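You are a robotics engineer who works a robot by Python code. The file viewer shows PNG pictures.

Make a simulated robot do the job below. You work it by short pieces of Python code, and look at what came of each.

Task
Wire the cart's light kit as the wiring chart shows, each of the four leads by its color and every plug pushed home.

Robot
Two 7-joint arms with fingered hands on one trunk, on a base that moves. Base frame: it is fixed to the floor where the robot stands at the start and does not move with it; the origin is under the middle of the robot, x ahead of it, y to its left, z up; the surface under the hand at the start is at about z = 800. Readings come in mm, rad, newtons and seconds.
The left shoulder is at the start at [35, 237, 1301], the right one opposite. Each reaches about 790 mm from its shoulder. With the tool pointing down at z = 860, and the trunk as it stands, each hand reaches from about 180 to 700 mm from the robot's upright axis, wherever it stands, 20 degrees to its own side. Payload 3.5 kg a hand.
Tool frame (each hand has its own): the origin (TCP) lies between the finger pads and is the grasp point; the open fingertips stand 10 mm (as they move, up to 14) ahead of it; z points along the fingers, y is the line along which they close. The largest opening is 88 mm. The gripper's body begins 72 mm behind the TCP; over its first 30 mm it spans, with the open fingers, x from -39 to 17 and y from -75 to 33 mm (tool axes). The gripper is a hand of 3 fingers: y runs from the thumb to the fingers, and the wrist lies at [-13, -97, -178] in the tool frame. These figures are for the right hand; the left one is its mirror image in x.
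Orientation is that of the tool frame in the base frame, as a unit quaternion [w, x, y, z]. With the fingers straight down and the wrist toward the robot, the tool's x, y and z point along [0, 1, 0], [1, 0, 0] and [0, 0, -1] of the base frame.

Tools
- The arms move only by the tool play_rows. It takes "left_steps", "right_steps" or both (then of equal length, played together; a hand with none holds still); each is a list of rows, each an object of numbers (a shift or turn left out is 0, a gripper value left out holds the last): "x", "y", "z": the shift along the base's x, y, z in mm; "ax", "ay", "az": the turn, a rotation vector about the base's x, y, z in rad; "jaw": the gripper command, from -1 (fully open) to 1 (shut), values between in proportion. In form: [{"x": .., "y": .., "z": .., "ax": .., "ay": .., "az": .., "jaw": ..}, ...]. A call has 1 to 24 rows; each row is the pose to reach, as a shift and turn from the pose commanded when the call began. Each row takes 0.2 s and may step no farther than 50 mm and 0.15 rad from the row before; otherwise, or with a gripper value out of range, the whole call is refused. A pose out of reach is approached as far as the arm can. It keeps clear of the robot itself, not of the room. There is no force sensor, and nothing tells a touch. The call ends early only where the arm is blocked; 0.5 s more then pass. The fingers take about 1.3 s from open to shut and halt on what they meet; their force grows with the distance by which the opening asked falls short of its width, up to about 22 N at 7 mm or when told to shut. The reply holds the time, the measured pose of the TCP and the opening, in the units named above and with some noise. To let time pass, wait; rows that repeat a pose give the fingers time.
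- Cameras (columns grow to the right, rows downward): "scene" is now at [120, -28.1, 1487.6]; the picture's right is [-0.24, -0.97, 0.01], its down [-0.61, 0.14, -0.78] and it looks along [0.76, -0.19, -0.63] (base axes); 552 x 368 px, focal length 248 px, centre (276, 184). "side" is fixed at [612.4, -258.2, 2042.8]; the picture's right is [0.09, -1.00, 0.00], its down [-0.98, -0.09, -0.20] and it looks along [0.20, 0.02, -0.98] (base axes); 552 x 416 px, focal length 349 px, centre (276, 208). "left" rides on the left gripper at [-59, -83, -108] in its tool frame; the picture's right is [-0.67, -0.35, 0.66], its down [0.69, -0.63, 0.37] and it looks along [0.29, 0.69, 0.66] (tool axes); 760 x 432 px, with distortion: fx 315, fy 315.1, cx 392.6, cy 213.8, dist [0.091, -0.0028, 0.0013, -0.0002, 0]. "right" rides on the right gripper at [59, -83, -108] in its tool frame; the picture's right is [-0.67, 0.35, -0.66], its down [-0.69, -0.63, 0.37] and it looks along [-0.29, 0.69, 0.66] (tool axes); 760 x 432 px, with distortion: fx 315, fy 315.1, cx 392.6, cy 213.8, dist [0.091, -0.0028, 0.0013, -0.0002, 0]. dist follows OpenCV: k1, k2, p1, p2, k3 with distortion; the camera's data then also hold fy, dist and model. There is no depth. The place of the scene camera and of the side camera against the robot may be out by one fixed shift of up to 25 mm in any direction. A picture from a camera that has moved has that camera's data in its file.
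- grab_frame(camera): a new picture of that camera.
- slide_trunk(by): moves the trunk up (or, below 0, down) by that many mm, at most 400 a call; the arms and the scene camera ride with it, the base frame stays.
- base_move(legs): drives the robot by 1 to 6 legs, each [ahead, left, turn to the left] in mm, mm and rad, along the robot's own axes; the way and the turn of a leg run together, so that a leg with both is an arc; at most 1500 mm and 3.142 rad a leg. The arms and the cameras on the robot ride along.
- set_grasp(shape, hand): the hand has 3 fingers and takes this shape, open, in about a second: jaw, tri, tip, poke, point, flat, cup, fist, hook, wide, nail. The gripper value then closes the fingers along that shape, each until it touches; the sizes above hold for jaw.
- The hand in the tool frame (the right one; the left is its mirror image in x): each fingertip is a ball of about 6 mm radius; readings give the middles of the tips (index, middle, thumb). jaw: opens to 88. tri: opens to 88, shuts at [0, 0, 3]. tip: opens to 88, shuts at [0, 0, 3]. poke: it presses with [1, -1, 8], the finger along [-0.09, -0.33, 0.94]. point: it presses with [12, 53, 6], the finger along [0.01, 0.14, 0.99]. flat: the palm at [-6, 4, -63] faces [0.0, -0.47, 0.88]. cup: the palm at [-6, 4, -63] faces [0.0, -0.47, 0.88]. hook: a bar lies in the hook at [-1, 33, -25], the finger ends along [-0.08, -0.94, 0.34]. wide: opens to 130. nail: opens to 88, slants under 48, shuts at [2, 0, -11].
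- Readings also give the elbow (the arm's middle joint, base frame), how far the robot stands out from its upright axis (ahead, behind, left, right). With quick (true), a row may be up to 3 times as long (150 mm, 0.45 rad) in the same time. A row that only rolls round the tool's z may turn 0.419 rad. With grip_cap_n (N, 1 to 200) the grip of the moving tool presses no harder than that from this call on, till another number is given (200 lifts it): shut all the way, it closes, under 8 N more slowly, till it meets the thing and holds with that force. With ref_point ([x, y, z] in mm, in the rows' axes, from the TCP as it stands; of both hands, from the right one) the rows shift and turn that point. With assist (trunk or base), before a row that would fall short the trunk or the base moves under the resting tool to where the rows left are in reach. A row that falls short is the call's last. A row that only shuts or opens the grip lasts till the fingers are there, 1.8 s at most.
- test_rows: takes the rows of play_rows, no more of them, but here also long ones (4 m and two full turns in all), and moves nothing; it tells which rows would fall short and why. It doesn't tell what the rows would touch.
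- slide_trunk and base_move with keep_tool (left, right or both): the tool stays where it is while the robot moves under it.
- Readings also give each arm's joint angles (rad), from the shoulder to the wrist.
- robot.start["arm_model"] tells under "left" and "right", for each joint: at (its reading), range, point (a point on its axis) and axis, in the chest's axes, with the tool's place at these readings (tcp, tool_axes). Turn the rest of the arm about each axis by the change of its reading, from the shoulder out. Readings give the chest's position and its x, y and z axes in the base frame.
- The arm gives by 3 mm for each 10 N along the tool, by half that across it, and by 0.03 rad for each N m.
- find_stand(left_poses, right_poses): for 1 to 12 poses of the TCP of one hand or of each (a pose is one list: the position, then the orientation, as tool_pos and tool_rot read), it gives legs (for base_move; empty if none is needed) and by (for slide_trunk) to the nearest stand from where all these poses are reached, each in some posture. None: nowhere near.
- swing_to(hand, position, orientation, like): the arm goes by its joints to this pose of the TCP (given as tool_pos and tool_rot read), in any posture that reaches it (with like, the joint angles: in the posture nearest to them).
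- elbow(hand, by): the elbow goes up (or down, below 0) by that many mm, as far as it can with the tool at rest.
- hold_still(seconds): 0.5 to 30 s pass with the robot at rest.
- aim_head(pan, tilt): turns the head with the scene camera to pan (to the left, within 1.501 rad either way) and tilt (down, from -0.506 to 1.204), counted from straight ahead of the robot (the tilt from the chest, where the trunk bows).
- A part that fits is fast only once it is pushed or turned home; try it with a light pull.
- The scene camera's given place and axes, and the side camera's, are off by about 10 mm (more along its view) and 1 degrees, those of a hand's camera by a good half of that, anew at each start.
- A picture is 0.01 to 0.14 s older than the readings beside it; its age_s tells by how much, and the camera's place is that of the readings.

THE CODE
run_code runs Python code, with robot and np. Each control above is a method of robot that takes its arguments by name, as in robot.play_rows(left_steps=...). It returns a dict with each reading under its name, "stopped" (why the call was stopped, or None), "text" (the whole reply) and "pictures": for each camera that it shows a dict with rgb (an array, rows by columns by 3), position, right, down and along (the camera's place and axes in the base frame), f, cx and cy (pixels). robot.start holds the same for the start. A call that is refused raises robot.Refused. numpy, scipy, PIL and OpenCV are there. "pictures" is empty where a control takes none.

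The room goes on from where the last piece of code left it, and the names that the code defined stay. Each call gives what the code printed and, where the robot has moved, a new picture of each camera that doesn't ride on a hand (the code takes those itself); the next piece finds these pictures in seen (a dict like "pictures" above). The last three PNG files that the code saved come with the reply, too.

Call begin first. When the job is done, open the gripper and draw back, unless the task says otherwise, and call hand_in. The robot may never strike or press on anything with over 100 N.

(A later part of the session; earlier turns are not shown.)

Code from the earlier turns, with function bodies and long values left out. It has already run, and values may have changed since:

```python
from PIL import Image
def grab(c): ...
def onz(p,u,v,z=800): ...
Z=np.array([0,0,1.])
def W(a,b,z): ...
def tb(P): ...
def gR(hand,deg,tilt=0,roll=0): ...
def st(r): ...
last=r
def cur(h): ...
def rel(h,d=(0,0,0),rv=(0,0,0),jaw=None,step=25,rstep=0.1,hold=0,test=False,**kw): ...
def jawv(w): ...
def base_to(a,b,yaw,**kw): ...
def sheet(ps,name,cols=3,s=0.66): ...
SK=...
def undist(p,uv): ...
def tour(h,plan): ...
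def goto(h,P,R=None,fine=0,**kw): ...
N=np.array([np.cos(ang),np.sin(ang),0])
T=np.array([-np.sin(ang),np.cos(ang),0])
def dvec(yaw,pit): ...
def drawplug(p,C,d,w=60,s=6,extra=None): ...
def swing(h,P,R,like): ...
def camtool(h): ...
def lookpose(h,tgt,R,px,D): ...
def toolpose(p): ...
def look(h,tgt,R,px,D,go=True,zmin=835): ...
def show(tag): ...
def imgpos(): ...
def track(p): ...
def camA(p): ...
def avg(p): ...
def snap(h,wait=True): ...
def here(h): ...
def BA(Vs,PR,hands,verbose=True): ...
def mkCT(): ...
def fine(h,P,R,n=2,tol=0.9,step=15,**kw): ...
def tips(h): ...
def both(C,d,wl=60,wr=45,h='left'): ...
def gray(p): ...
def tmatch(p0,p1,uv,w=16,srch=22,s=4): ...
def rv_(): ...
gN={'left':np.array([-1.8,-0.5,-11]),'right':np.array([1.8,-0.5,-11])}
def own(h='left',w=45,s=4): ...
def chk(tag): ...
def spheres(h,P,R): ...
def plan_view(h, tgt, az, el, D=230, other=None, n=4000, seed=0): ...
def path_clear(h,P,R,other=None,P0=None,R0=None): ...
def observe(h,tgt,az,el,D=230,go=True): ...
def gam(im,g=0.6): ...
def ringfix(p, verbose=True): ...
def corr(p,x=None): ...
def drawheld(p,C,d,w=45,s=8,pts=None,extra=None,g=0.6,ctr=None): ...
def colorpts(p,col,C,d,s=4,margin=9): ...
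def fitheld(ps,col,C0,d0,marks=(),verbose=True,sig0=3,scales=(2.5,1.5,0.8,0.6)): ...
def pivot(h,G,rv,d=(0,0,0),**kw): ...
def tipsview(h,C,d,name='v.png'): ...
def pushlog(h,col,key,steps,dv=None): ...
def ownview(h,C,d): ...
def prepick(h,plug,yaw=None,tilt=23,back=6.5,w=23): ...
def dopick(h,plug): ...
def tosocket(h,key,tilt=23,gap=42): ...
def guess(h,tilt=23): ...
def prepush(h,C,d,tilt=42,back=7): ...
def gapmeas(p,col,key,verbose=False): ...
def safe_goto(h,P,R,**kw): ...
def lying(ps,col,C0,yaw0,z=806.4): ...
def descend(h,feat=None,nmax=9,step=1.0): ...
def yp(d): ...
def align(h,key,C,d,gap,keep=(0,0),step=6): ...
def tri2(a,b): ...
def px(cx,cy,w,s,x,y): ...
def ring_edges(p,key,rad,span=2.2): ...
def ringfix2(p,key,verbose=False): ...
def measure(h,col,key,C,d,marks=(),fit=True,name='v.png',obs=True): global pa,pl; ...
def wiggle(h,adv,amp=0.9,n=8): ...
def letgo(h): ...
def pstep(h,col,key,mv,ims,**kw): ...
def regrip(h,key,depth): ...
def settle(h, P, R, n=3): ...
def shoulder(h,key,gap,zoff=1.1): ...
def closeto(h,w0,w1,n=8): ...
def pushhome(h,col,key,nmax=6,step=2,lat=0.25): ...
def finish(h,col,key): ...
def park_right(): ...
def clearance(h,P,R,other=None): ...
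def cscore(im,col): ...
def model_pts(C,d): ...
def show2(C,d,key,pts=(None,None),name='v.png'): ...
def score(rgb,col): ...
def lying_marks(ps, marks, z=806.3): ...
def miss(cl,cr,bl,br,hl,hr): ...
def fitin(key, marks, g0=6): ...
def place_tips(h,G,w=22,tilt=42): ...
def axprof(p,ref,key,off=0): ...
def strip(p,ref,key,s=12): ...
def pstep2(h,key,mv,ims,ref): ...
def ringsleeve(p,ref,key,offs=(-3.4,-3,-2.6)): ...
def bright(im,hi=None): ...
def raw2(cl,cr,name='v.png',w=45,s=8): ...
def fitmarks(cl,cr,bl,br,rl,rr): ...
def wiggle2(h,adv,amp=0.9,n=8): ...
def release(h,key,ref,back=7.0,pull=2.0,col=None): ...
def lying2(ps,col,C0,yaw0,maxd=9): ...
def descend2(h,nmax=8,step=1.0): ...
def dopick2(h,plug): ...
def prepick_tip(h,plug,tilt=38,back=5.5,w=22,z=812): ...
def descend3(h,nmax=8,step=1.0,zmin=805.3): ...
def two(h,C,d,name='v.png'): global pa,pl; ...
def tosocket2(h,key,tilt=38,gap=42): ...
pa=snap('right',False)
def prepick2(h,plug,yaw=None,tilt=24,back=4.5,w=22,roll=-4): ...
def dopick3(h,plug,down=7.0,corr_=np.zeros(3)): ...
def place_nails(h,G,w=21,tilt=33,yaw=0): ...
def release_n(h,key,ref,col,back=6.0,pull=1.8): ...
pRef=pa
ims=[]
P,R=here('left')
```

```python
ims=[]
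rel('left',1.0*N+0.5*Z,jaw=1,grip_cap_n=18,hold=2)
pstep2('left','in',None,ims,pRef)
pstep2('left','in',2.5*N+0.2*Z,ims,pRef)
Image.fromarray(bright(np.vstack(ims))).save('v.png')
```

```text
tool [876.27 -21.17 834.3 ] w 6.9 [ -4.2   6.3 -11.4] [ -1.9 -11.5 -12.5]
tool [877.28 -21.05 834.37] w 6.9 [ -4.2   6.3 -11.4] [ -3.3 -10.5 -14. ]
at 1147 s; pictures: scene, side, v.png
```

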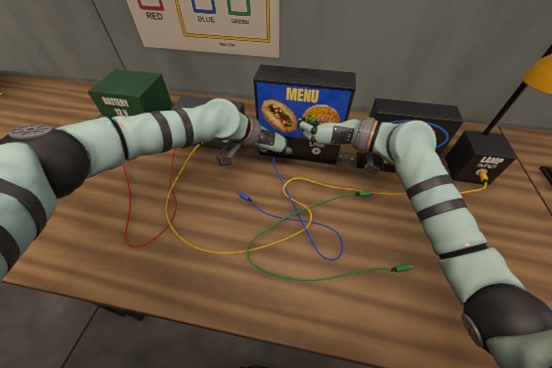

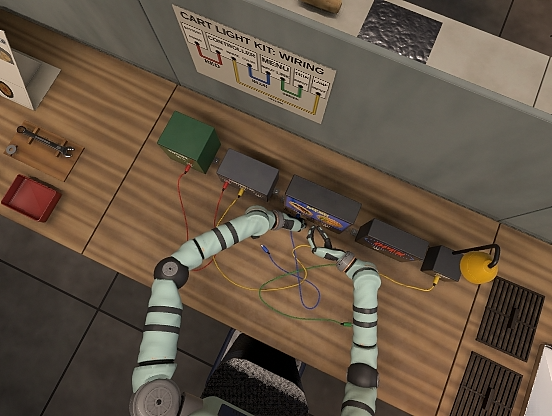

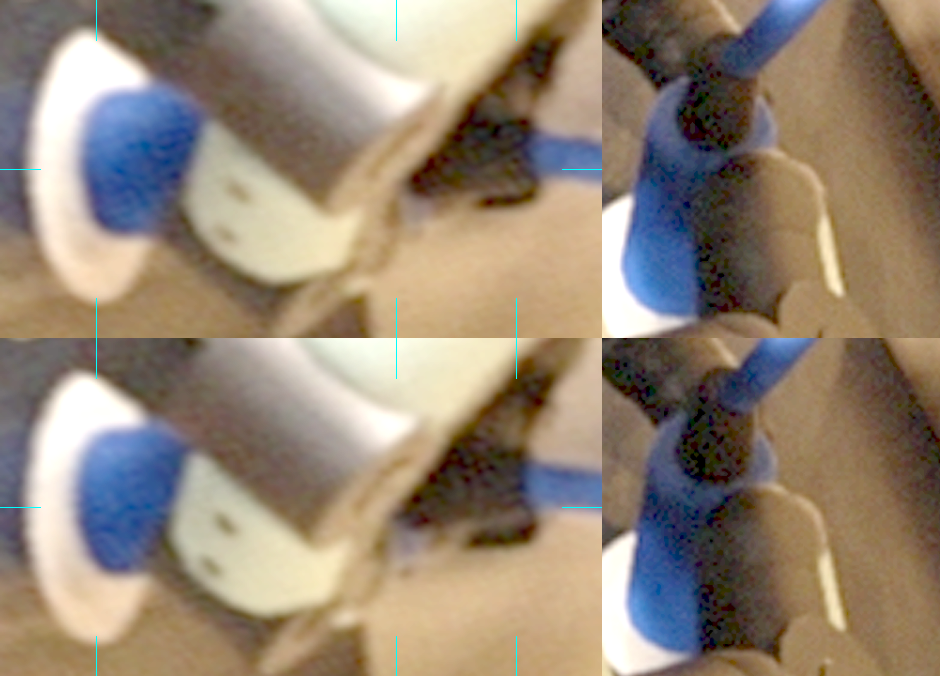

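```python
ims=[]
pstep2('left','in',1.5*N-1.2*Z,ims,pRef)
wiggle('left',1.8,amp=0.5)
pstep2('left','in',None,ims,pRef)
Image.fromarray(bright(np.vstack(ims))).save('v.png')
```

```text
tool [879.18 -21.42 834.53] w 7.5 [ -4.2   6.3 -11.4] [ -3.3 -10.5 -14. ]
tool [879.52 -20.59 834.08] w 7.0 [ -4.2   6.3 -11.4] [ -3.3 -10.5 -14. ]
at 1150 s; pictures: scene, side, v.png
```

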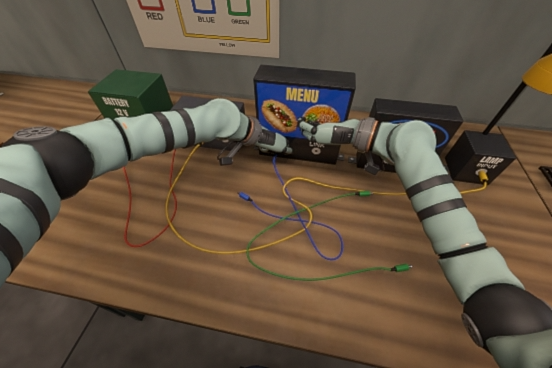

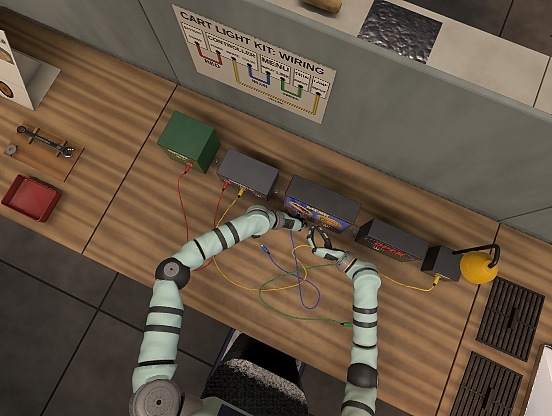

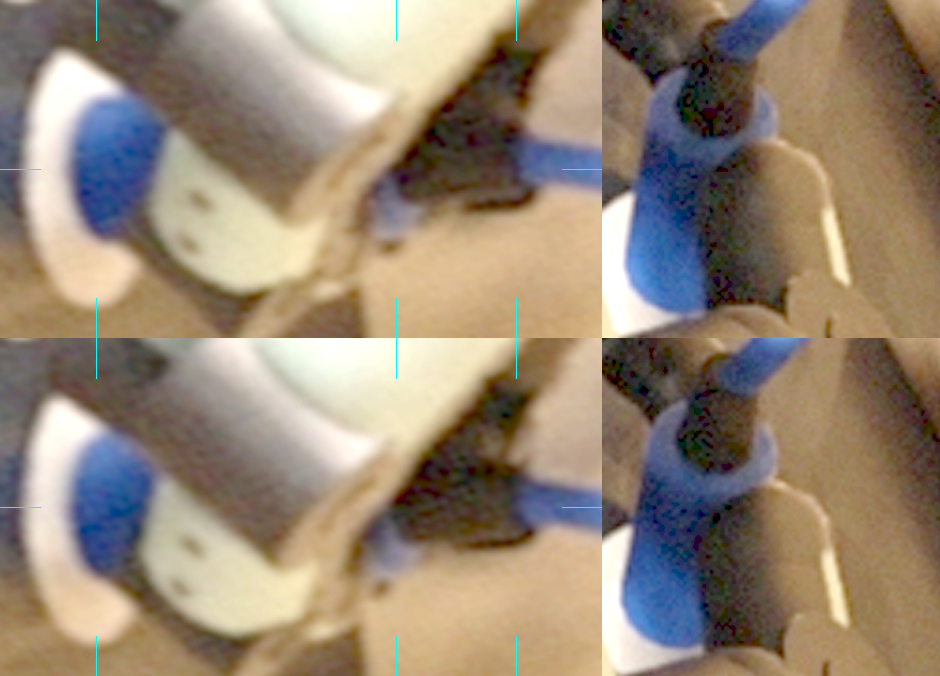

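```python
ims=[]
rel('left',1.0*N-0.5*Z,jaw=1,grip_cap_n=22,hold=1)
wiggle('left',1.2,amp=0.5)
pstep2('left','in',None,ims,pRef)
def letgo2(h,key,col,ims,back=2.5):
    rel(h,-back*N,step=1.3,hold=1)
    rel(h,jaw=jawv(26),grip_cap_n=200);rel(h,jaw=jawv(26),hold=1)
    rel(h,-12*N+10*Z,step=6,hold=1);rel(h,-26*N+24*Z)
    C,d=measure(h,col,key,SK[key]-N*13.6,N,name='v0.png');print('gap',gapmeas(pa,col,key,True))
    pstep2(h,key,None,ims,pa)
    Image.fromarray(bright(np.vstack(ims))).save('v.png');return pa
inHome=letgo2('left','in','blue',ims)
```

```text
tool [883.77 -18.92 831.37] w 0.0 [ -4.3   1.4 -10. ] [ -2.   -5.9 -10.8]
ring left 19 [-0.19 -0.71 -0.22] 0.03
ring right 57 [1.45 0.03 0.  ] 0.14
held [875.57 -19.67 846.65] yaw,pitch [ 1.05 -3.11] tip [897.83 -19.26 845.44] sd [0.28 0.18 0.09 1.57 0.72]
tip-socket [7.93 0.28 0.1 ] w 28.3 tool [844.08 -18.96 866.84]
[1.7 1.8 1.9 2.2 2.2]
gap 1.9000000000000004
tool [844.77 -18.54 866.57] w 28.3 [ -0.6  19.5 -11. ] [ -1.9 -20.1 -11.7]
at 1158 s; pictures: scene, side, v0.png, v.png
```

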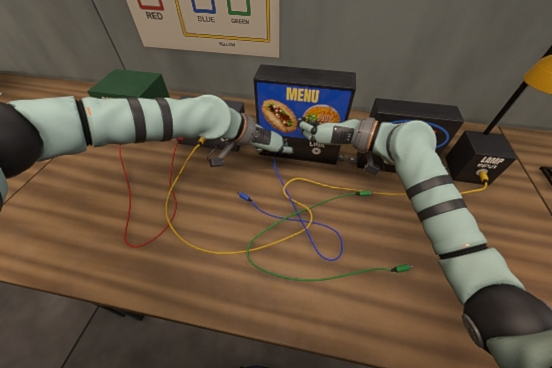

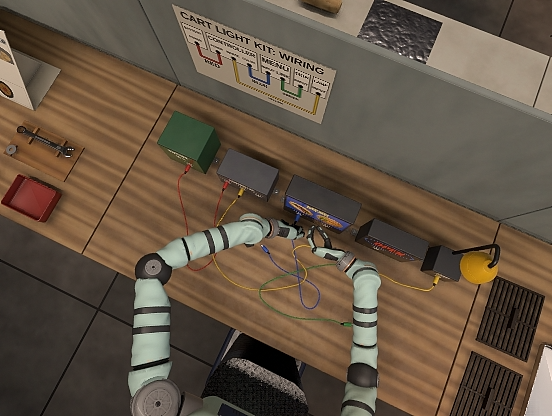

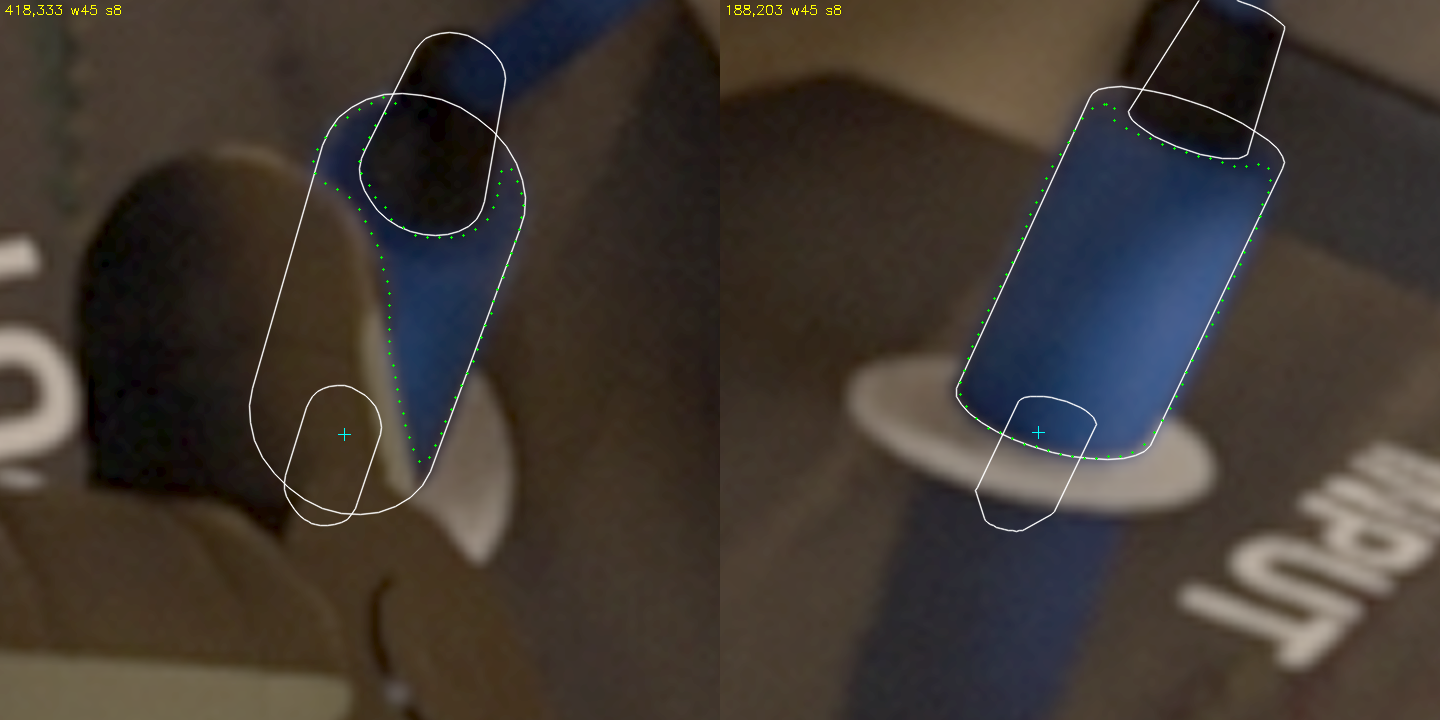

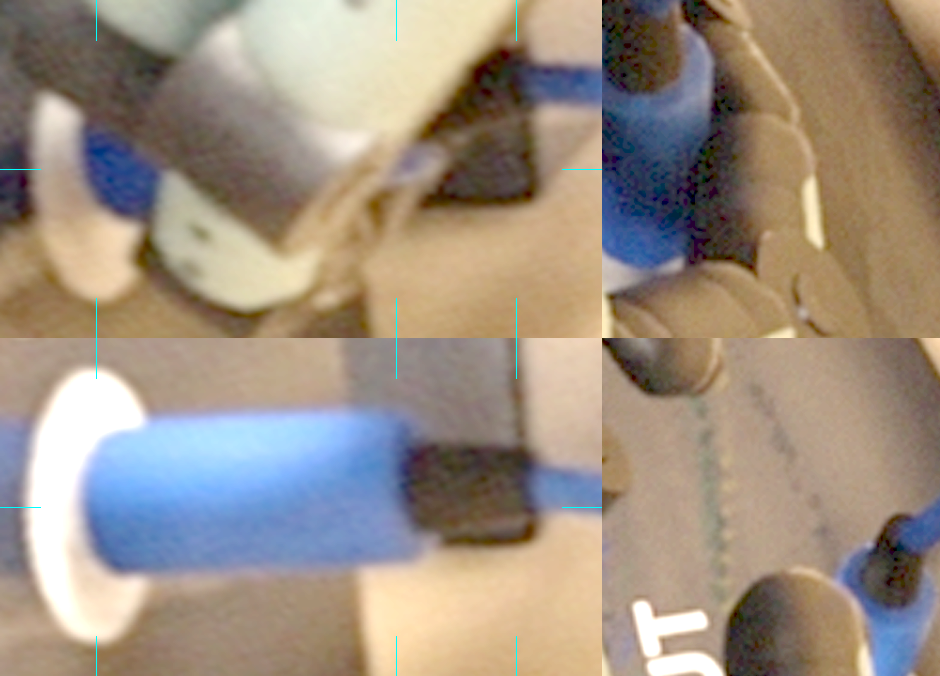

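```python
pRef=pa;ims=[]
C=W(875.6,-19.6,846.6);d=dvec(0.5,-3.1)
place_nails('left',C-d*6.5+Z*0.0+T*0.8)
pstep2('left','in',None,ims,pRef)
Image.fromarray(bright(np.vstack(ims))).save('v.png')
```

```text
errors [array([-0.55, -0.84,  0.17]), array([-0.22, -1.37,  0.3 ]), array([-0.96, -1.59,  2.12]), array([ 0.04, -1.45,  0.34])] now [-0.31  0.75  0.83]
tool [876.3  -19.19 839.59] w 21.5 [ -2.1  17.2 -10.1] [ -2.  -17.2 -12.8]
at 1163 s; pictures: scene, side, v.png
```

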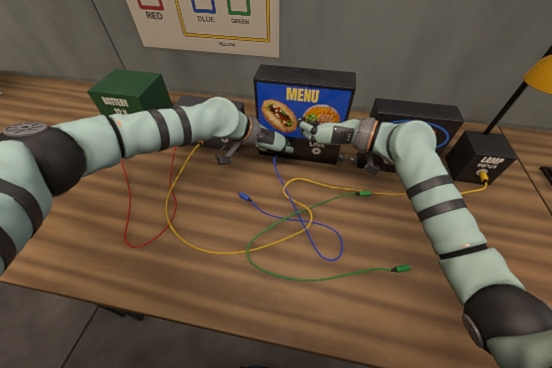

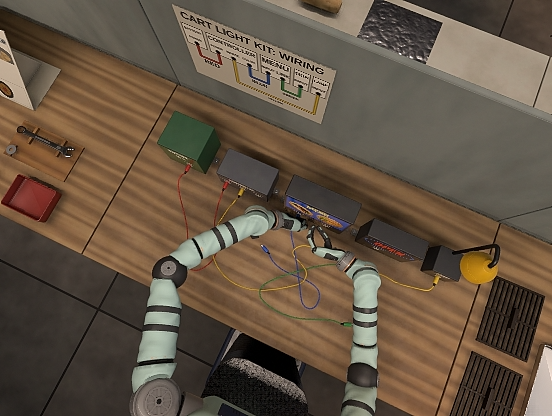

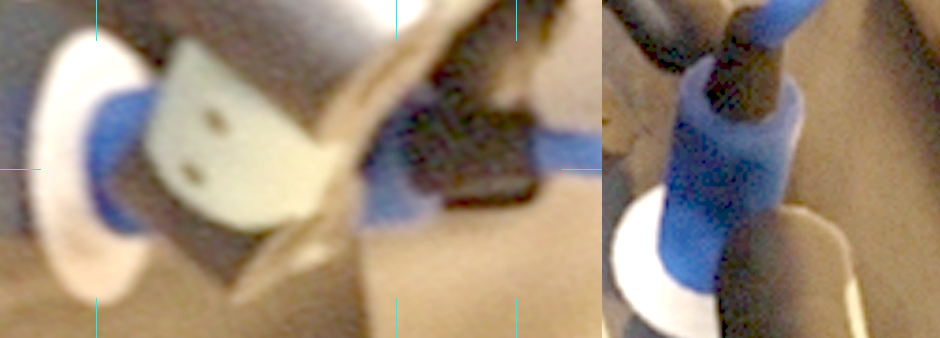

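```python
ims=[]
rel('left',-0.8*T,jaw=1,grip_cap_n=7);rel('left',jaw=1,hold=2)
pstep2('left','in',None,ims,pRef)
rel('left',-0.9*Z-0.3*T+1.0*N,jaw=1,grip_cap_n=20,hold=2)
pstep2('left','in',2.5*N,ims,pRef)
wiggle('left',2.0,amp=0.6)
pstep2('left','in',None,ims,pRef)
Image.fromarray(bright(np.vstack(ims))).save('v.png')
```

```text
tool [875.33 -22.32 839.22] w 8.3 [ -2.8   9.3 -10.2] [ -1.8 -12.9 -13.1]
tool [878.05 -22.39 839.9 ] w 6.4 [ -3.9   7.7 -10.1] [ -3.1 -12.2 -10.5]
tool [879.19 -21.71 840.13] w 6.2 [ -3.9   7.7 -10.1] [ -3.7 -12.6 -11.8]
at 1168 s; pictures: scene, side, v.png
```

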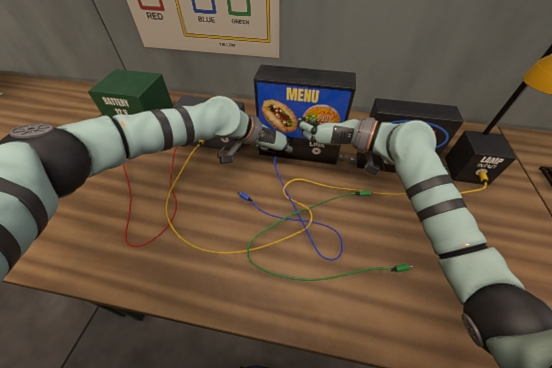

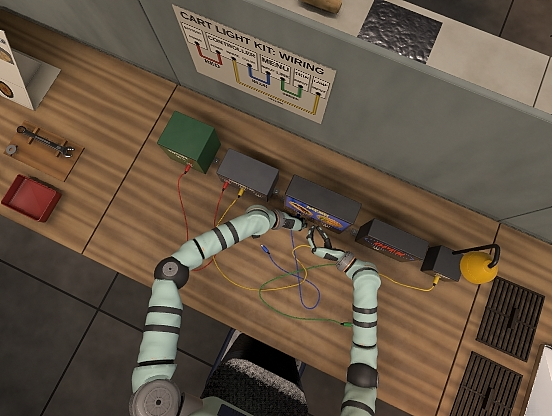

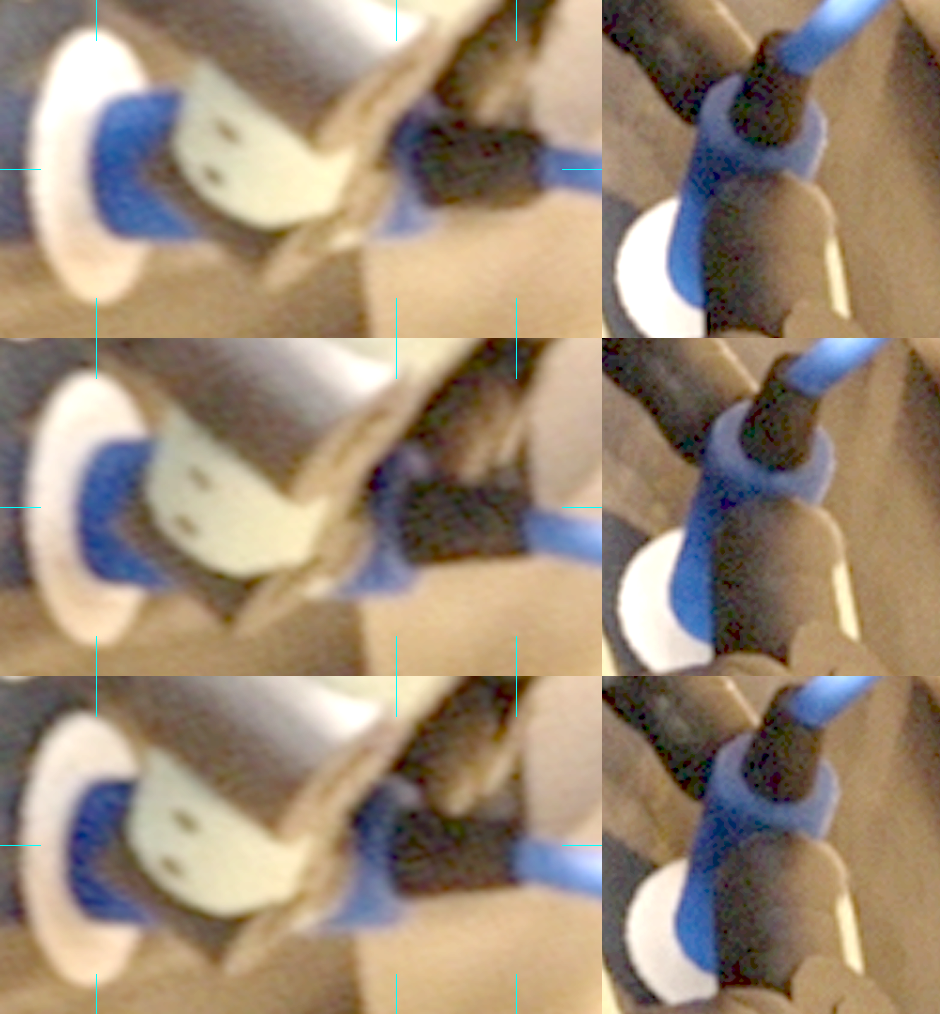

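```python
ims=[]
wiggle2('left',1.2*N+0.4*Z,0.5)
pstep2('left','in',None,ims,pRef)
inHome=letgo2('left','in','blue',ims)
```

```text
tool [879.56 -21.87 840.23] w 6.8 [ -2.1   7.8 -10.5] [ -3.7 -12.6 -11.8]
ring left 23 [-0.43 -0.51 -0.18] 0.05
ring right 58 [ 0.63 -0.18  0.  ] 0.06
held [876.52 -19.42 845.55] yaw,pitch [0.15 0.72] tip [898.81 -19.36 845.83] sd [0.21 0.12 0.08 0.97 0.69]
tip-socket [8.91 0.18 0.49] w 25.9 tool [842.83 -20.65 873.42]
[1.1 1.2 1.2 1.3 1.4]
gap 1.2000000000000002
tool [843.29 -20.27 872.95] w 25.9 [-1.7 18.5 -9.7] [ -2.2 -18.7 -11.1]
at 1175 s; pictures: scene, side, v0.png, v.png
```

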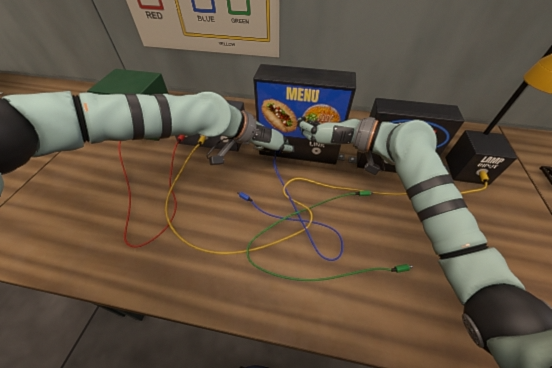

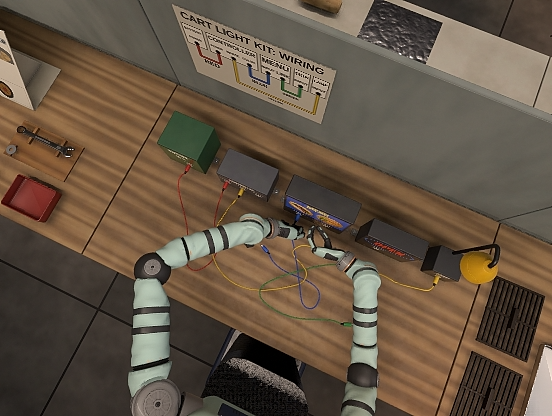

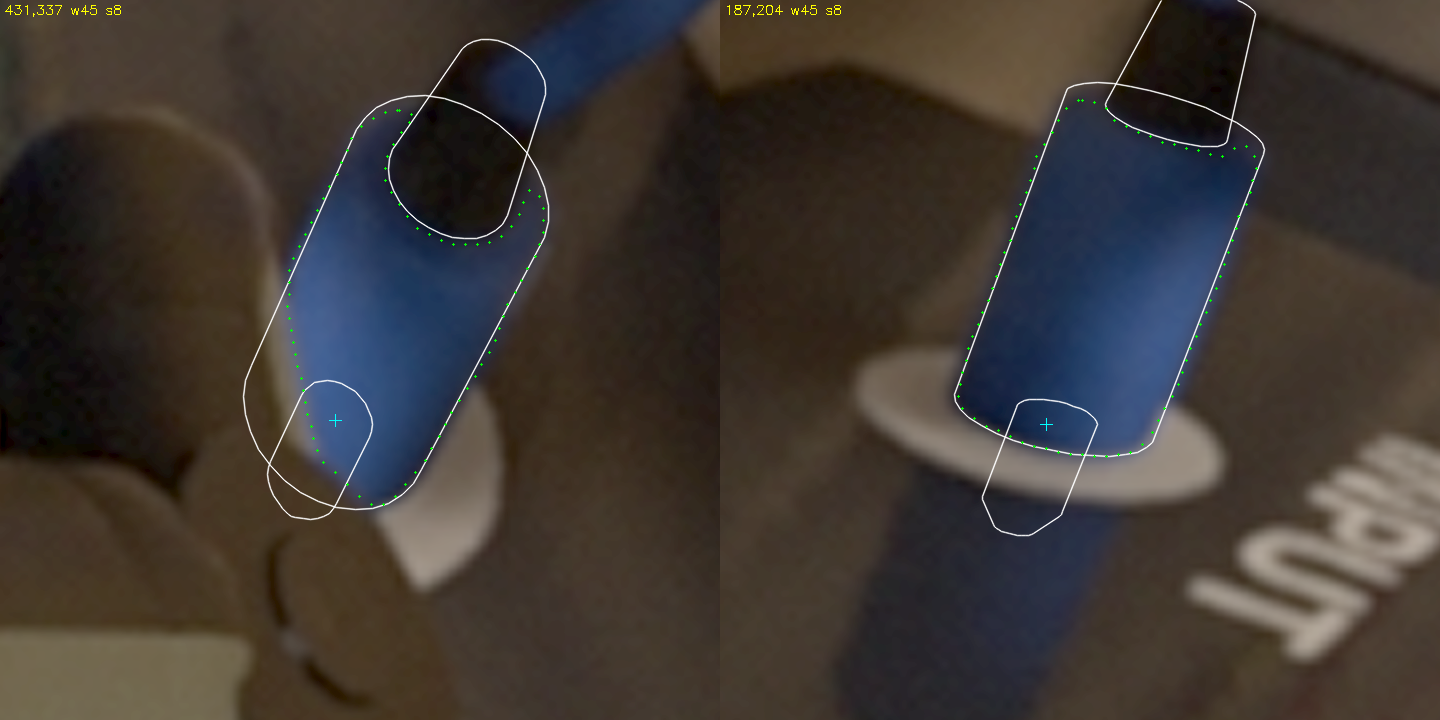

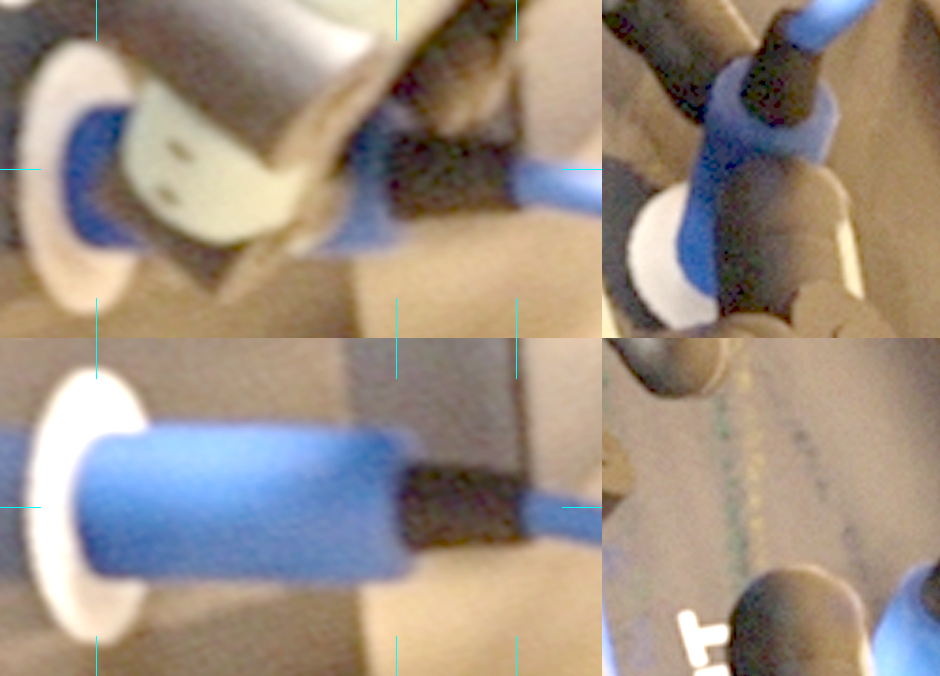

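```python
rel('left',-60*N+55*Z)
print(park_right())
base_to(212,10,0)
st(last)
p=grab('side');c_=onz(p,266,248,806);print(tb(c_))
Vq=tour('left',[((705,40,890),70,20,0),((725,90,880),50,20,0)])
sheet(Vq,'v0.png',2,0.9)
```

```text
True
left tb [782.55 128.93 929.8 ] w 25.9 q [1.641, 1.124, -1.717, 1.789, 1.759, -0.284, -0.742] elb [ 519.58  432.71 1199.2 ]
right tb [ 651.76 -178.7   981.1 ] w 2.9 q [0.824, 1.168, -0.44, 2.066, 2.063, -1.513, 0.138] elb [ 438.65 -477.15 1075.4 ]
base [212.86   9.83] -0.335 chest [ 228.27   11.82 1147.8 ] pitch -7.833799304427877 [[0.9341, -0.3268, -0.1439], [0.3301, 0.944, -0.0016], [0.1363, -0.046, 0.9896]] [-224.0, 230.0] [575.0, 263.0, 501.0, 559.0] stopped None t 1184.3
[750.93  36.5  806.  ]
at 1190 s; pictures: scene, side, v0.png
```

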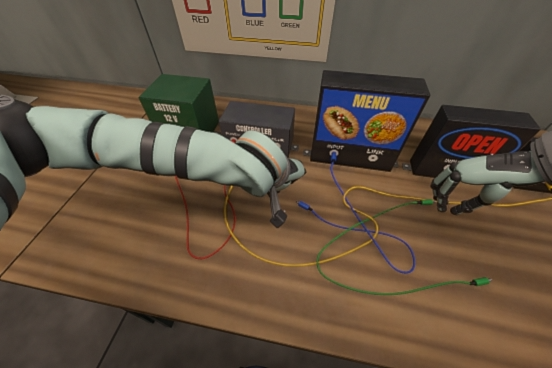

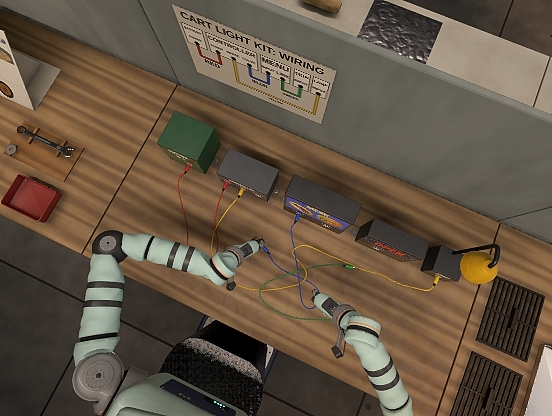

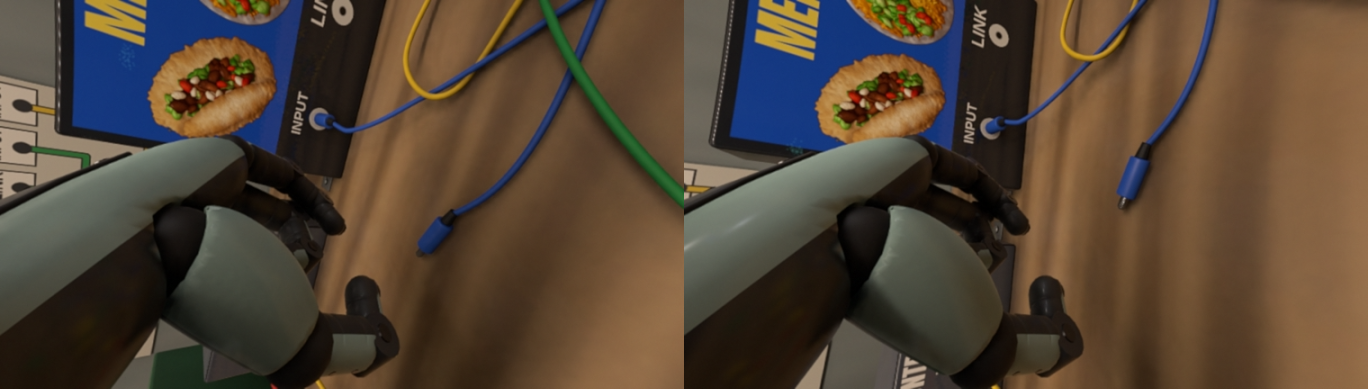

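```python
c1=onz(corr(Vq[1]),(1133-684)/0.9,178/0.9,806.4);print(tb(c1))
B1,i1=lying2(Vq,'blue',c1,62,maxd=15)
Image.fromarray(i1).save('v0.png')
prepick2('left',B1,tilt=24)
```

```text
[733.59  38.92 806.4 ]
blue 2 [734.65  38.65 806.4 ] yaw,pitch [66.37  0.  ] r,L 6.2 25 med 0.55
clear 6.418059383680998
errors [array([-1.43, -0.36,  0.37]), array([-0.78, -0.97,  1.2 ]), array([1.13, 0.07, 1.1 ])] [array([15.82, -8.25,  1.54]), array([-16.43,   6.47,  -0.48])]
at 1196 s; pictures: scene, side, v0.png, v.png
```

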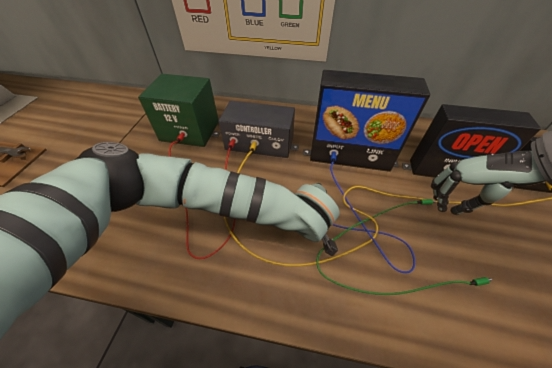

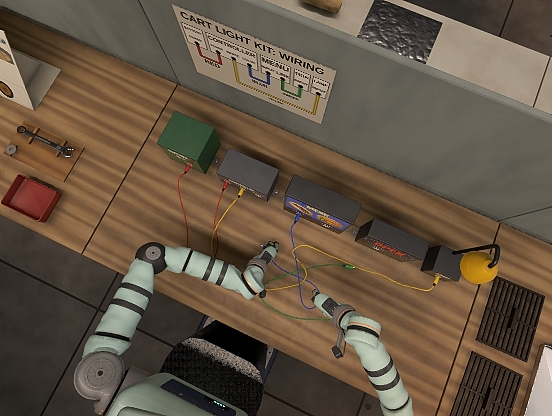

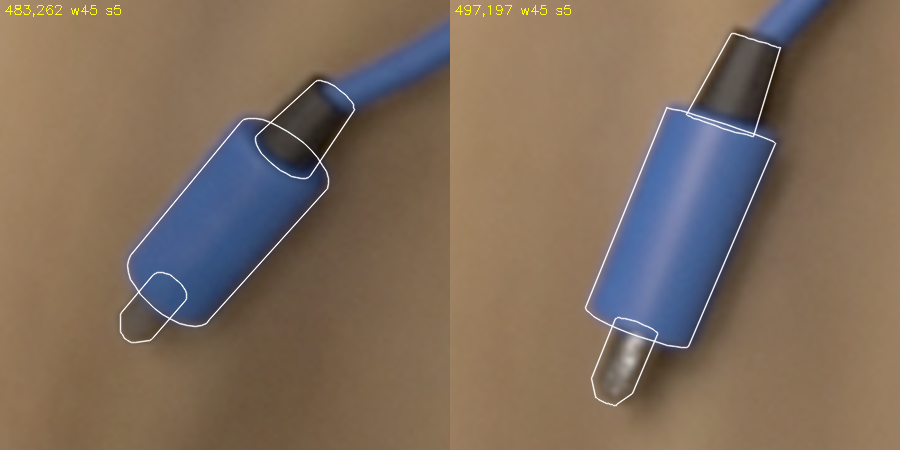

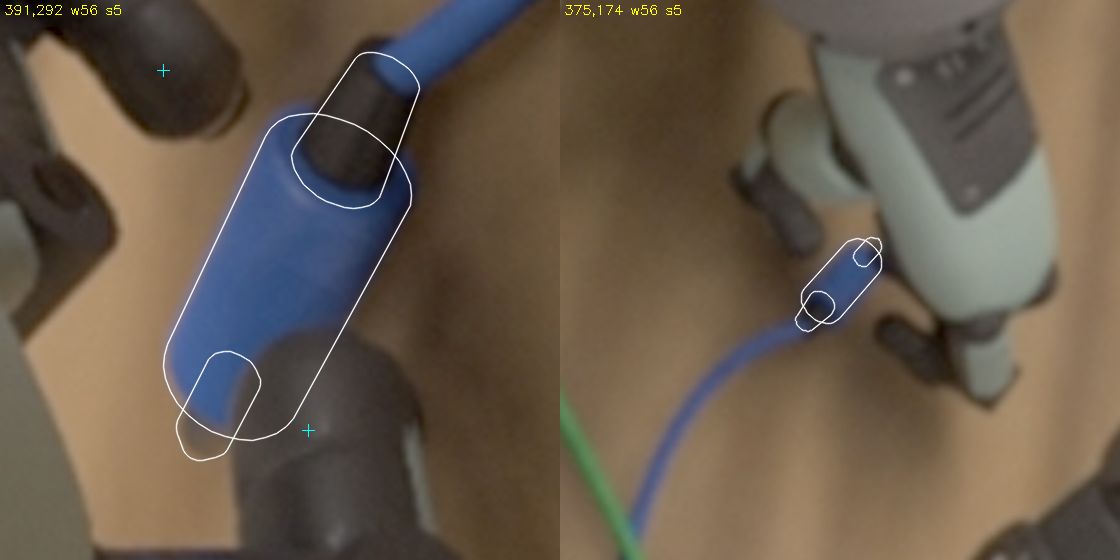

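```python
C,d=dopick3('left',B1,7.5,-0.6*B1[1])
rel('left',jaw=1,grip_cap_n=7)
Rn=gR('left',30,24,-4);G=W(848,142,822)
t=goto('left',G-Rn@gN['left'],Rn,test=True);print(t[:60],clearance('left',G+Z*15-Rn@gN['left'],Rn))
goto('left',G-Rn@gN['left'],Rn,step=10,rstep=0.06)
print(last['left_grip_width'],last['left_fingertips'])
C,d=guess('left',24);p,im=ownview('left',C,d);Image.fromarray(im).save('v0.png')
```

```text
z [np.float64(808.4), np.float64(806.8)]
8.8 [[-3.5, 7.8, -11.1], [6.6, -3.0, -46.8], [-0.7, -12.8, -11.8]]
8.4 [[-2.6, 8.5, -9.6], [6.6, -2.3, -46.1], [-2.1, -13.4, -12.9]]
every row is in reach
left fingertips at the last pose, as n 0.9180593836809976
8.0 [[-2.6, 8.5, -9.6], [6.6, -2.3, -46.1], [-1.9, -13.1, -10.7]]
at 1208 s; pictures: scene, side, v.png, v0.png
```

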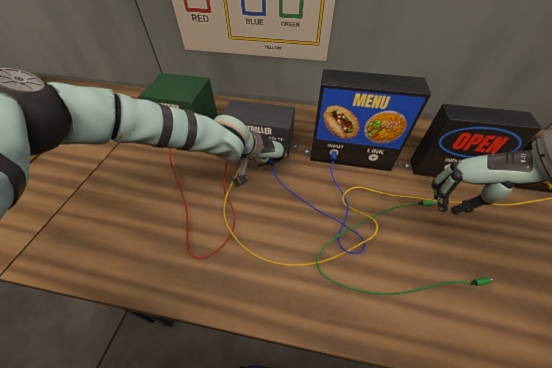

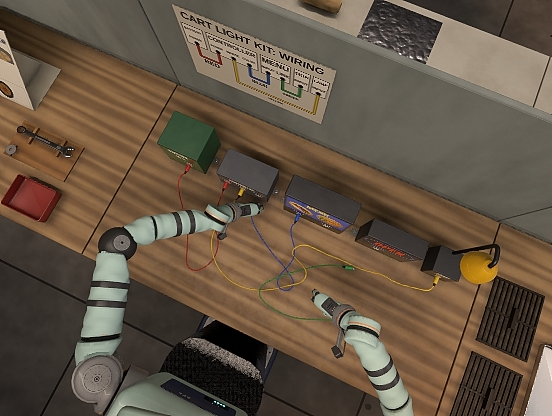

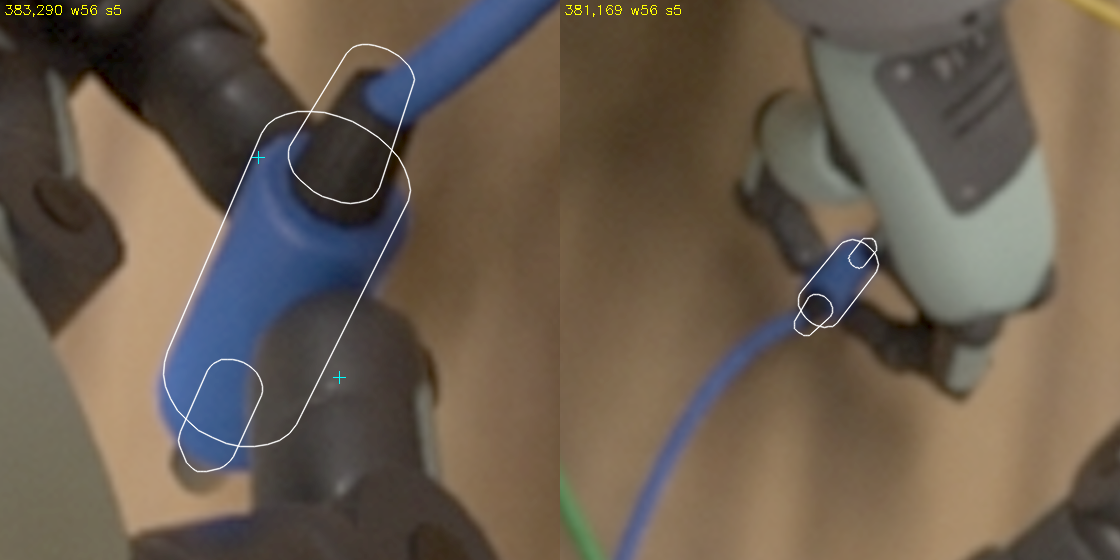

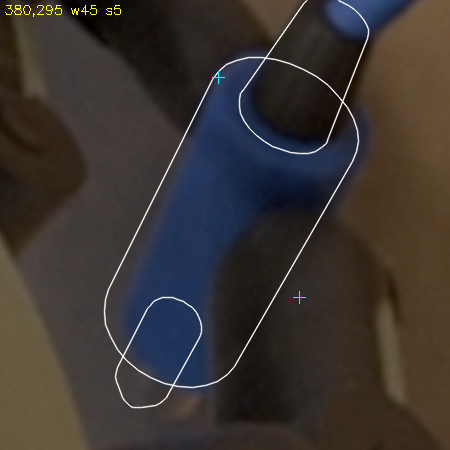

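```python
# plan the observer against the left hand's coming pose as well as its present one
rel('left',-N*6,step=6)
pa=observe('right',SK['co']-N*15,22,16,230)
print(last['left_grip_width'],last['left_fingertips'])
Rn=gR('left',-2,25,-4);G=SK['co']-N*38+Z*1
print(clearance('left',G-Rn@gN['left'],Rn,spheres('right',*cur('right'))))
if pa is not None and last['left_grip_width']>6.8:
    goto('left',G-Rn@gN['left'],Rn,step=8,rstep=0.07)
    P,R=here('left');C=P+R@gN['left']+N*5-Z*1+T*1
    C,d=measure('left','blue','co',C,dvec(2,3))
```

```text
view [852.84  69.2  944.6 ] px [254. 181.] clear 32 32 reach 520
8.0 [[-2.6, 8.5, -9.6], [6.6, -2.3, -46.1], [-1.9, -13.1, -10.7]]
10.207814367897072
ring left 16 [-1.3  -1.45 -0.24] 0.79
ring right 72 [ 0.84 -0.99  0.29] 0.02
held [855.97 135.17 844.99] yaw,pitch [2.7  2.28] tip [878.23 136.22 845.88] sd [0.28 0.35 0.18 1.42 0.89]
tip-socket [-11.93   0.99   0.71] w 8.7 tool [855.62 133.2  838.49]
at 1218 s; pictures: scene, side, v.png
```

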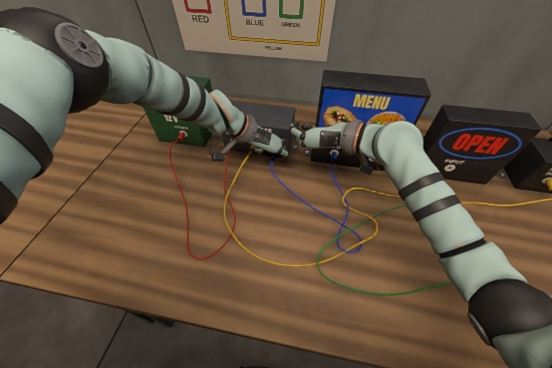

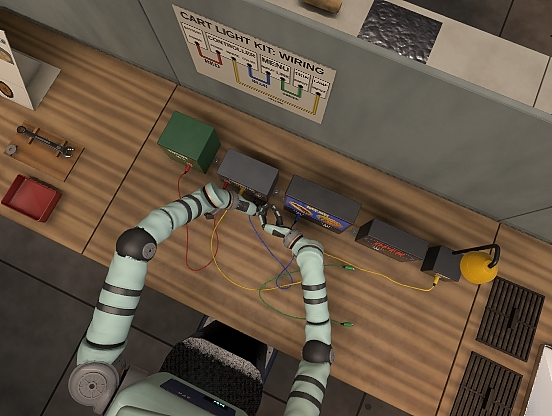

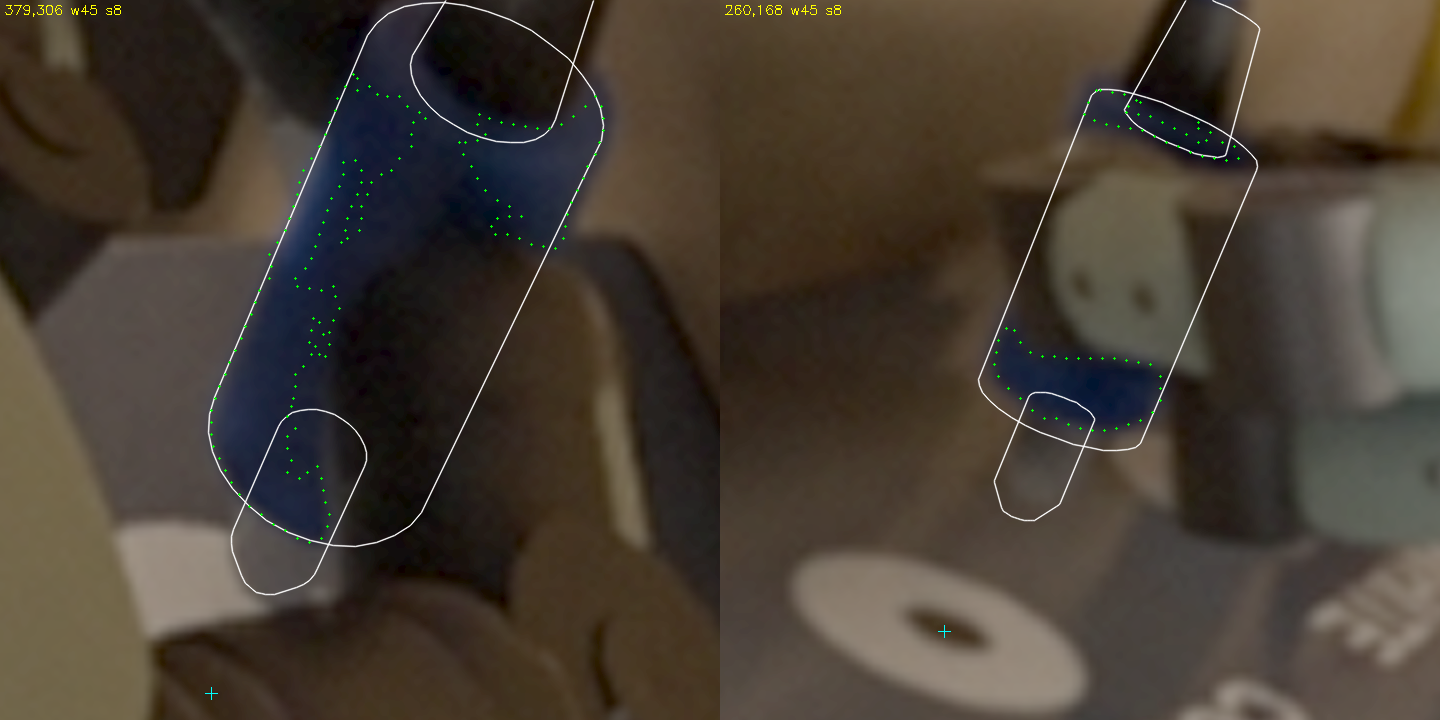

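```python
mv=9.6*N-0.8*T-0.7*Z
rel('left',mv,step=3,hold=1);C=C+mv
C,d=measure('left','blue','co',C,d,fit=False,name='v0.png')
raw2((378,312),(254,180));print(last['left_joint angles'])
```

```text
ring: few edges 11
ring right 71 [ 1.07 -1.12  0.  ] 0.06
tip-socket [-2.33  0.19  0.01] w 7.2 tool [867.07 133.53 837.37]
[1.775, 0.602, -2.398, 1.021, 0.452, 0.667, 0.506]
at 1222 s; pictures: scene, side, v0.png, v.png
```

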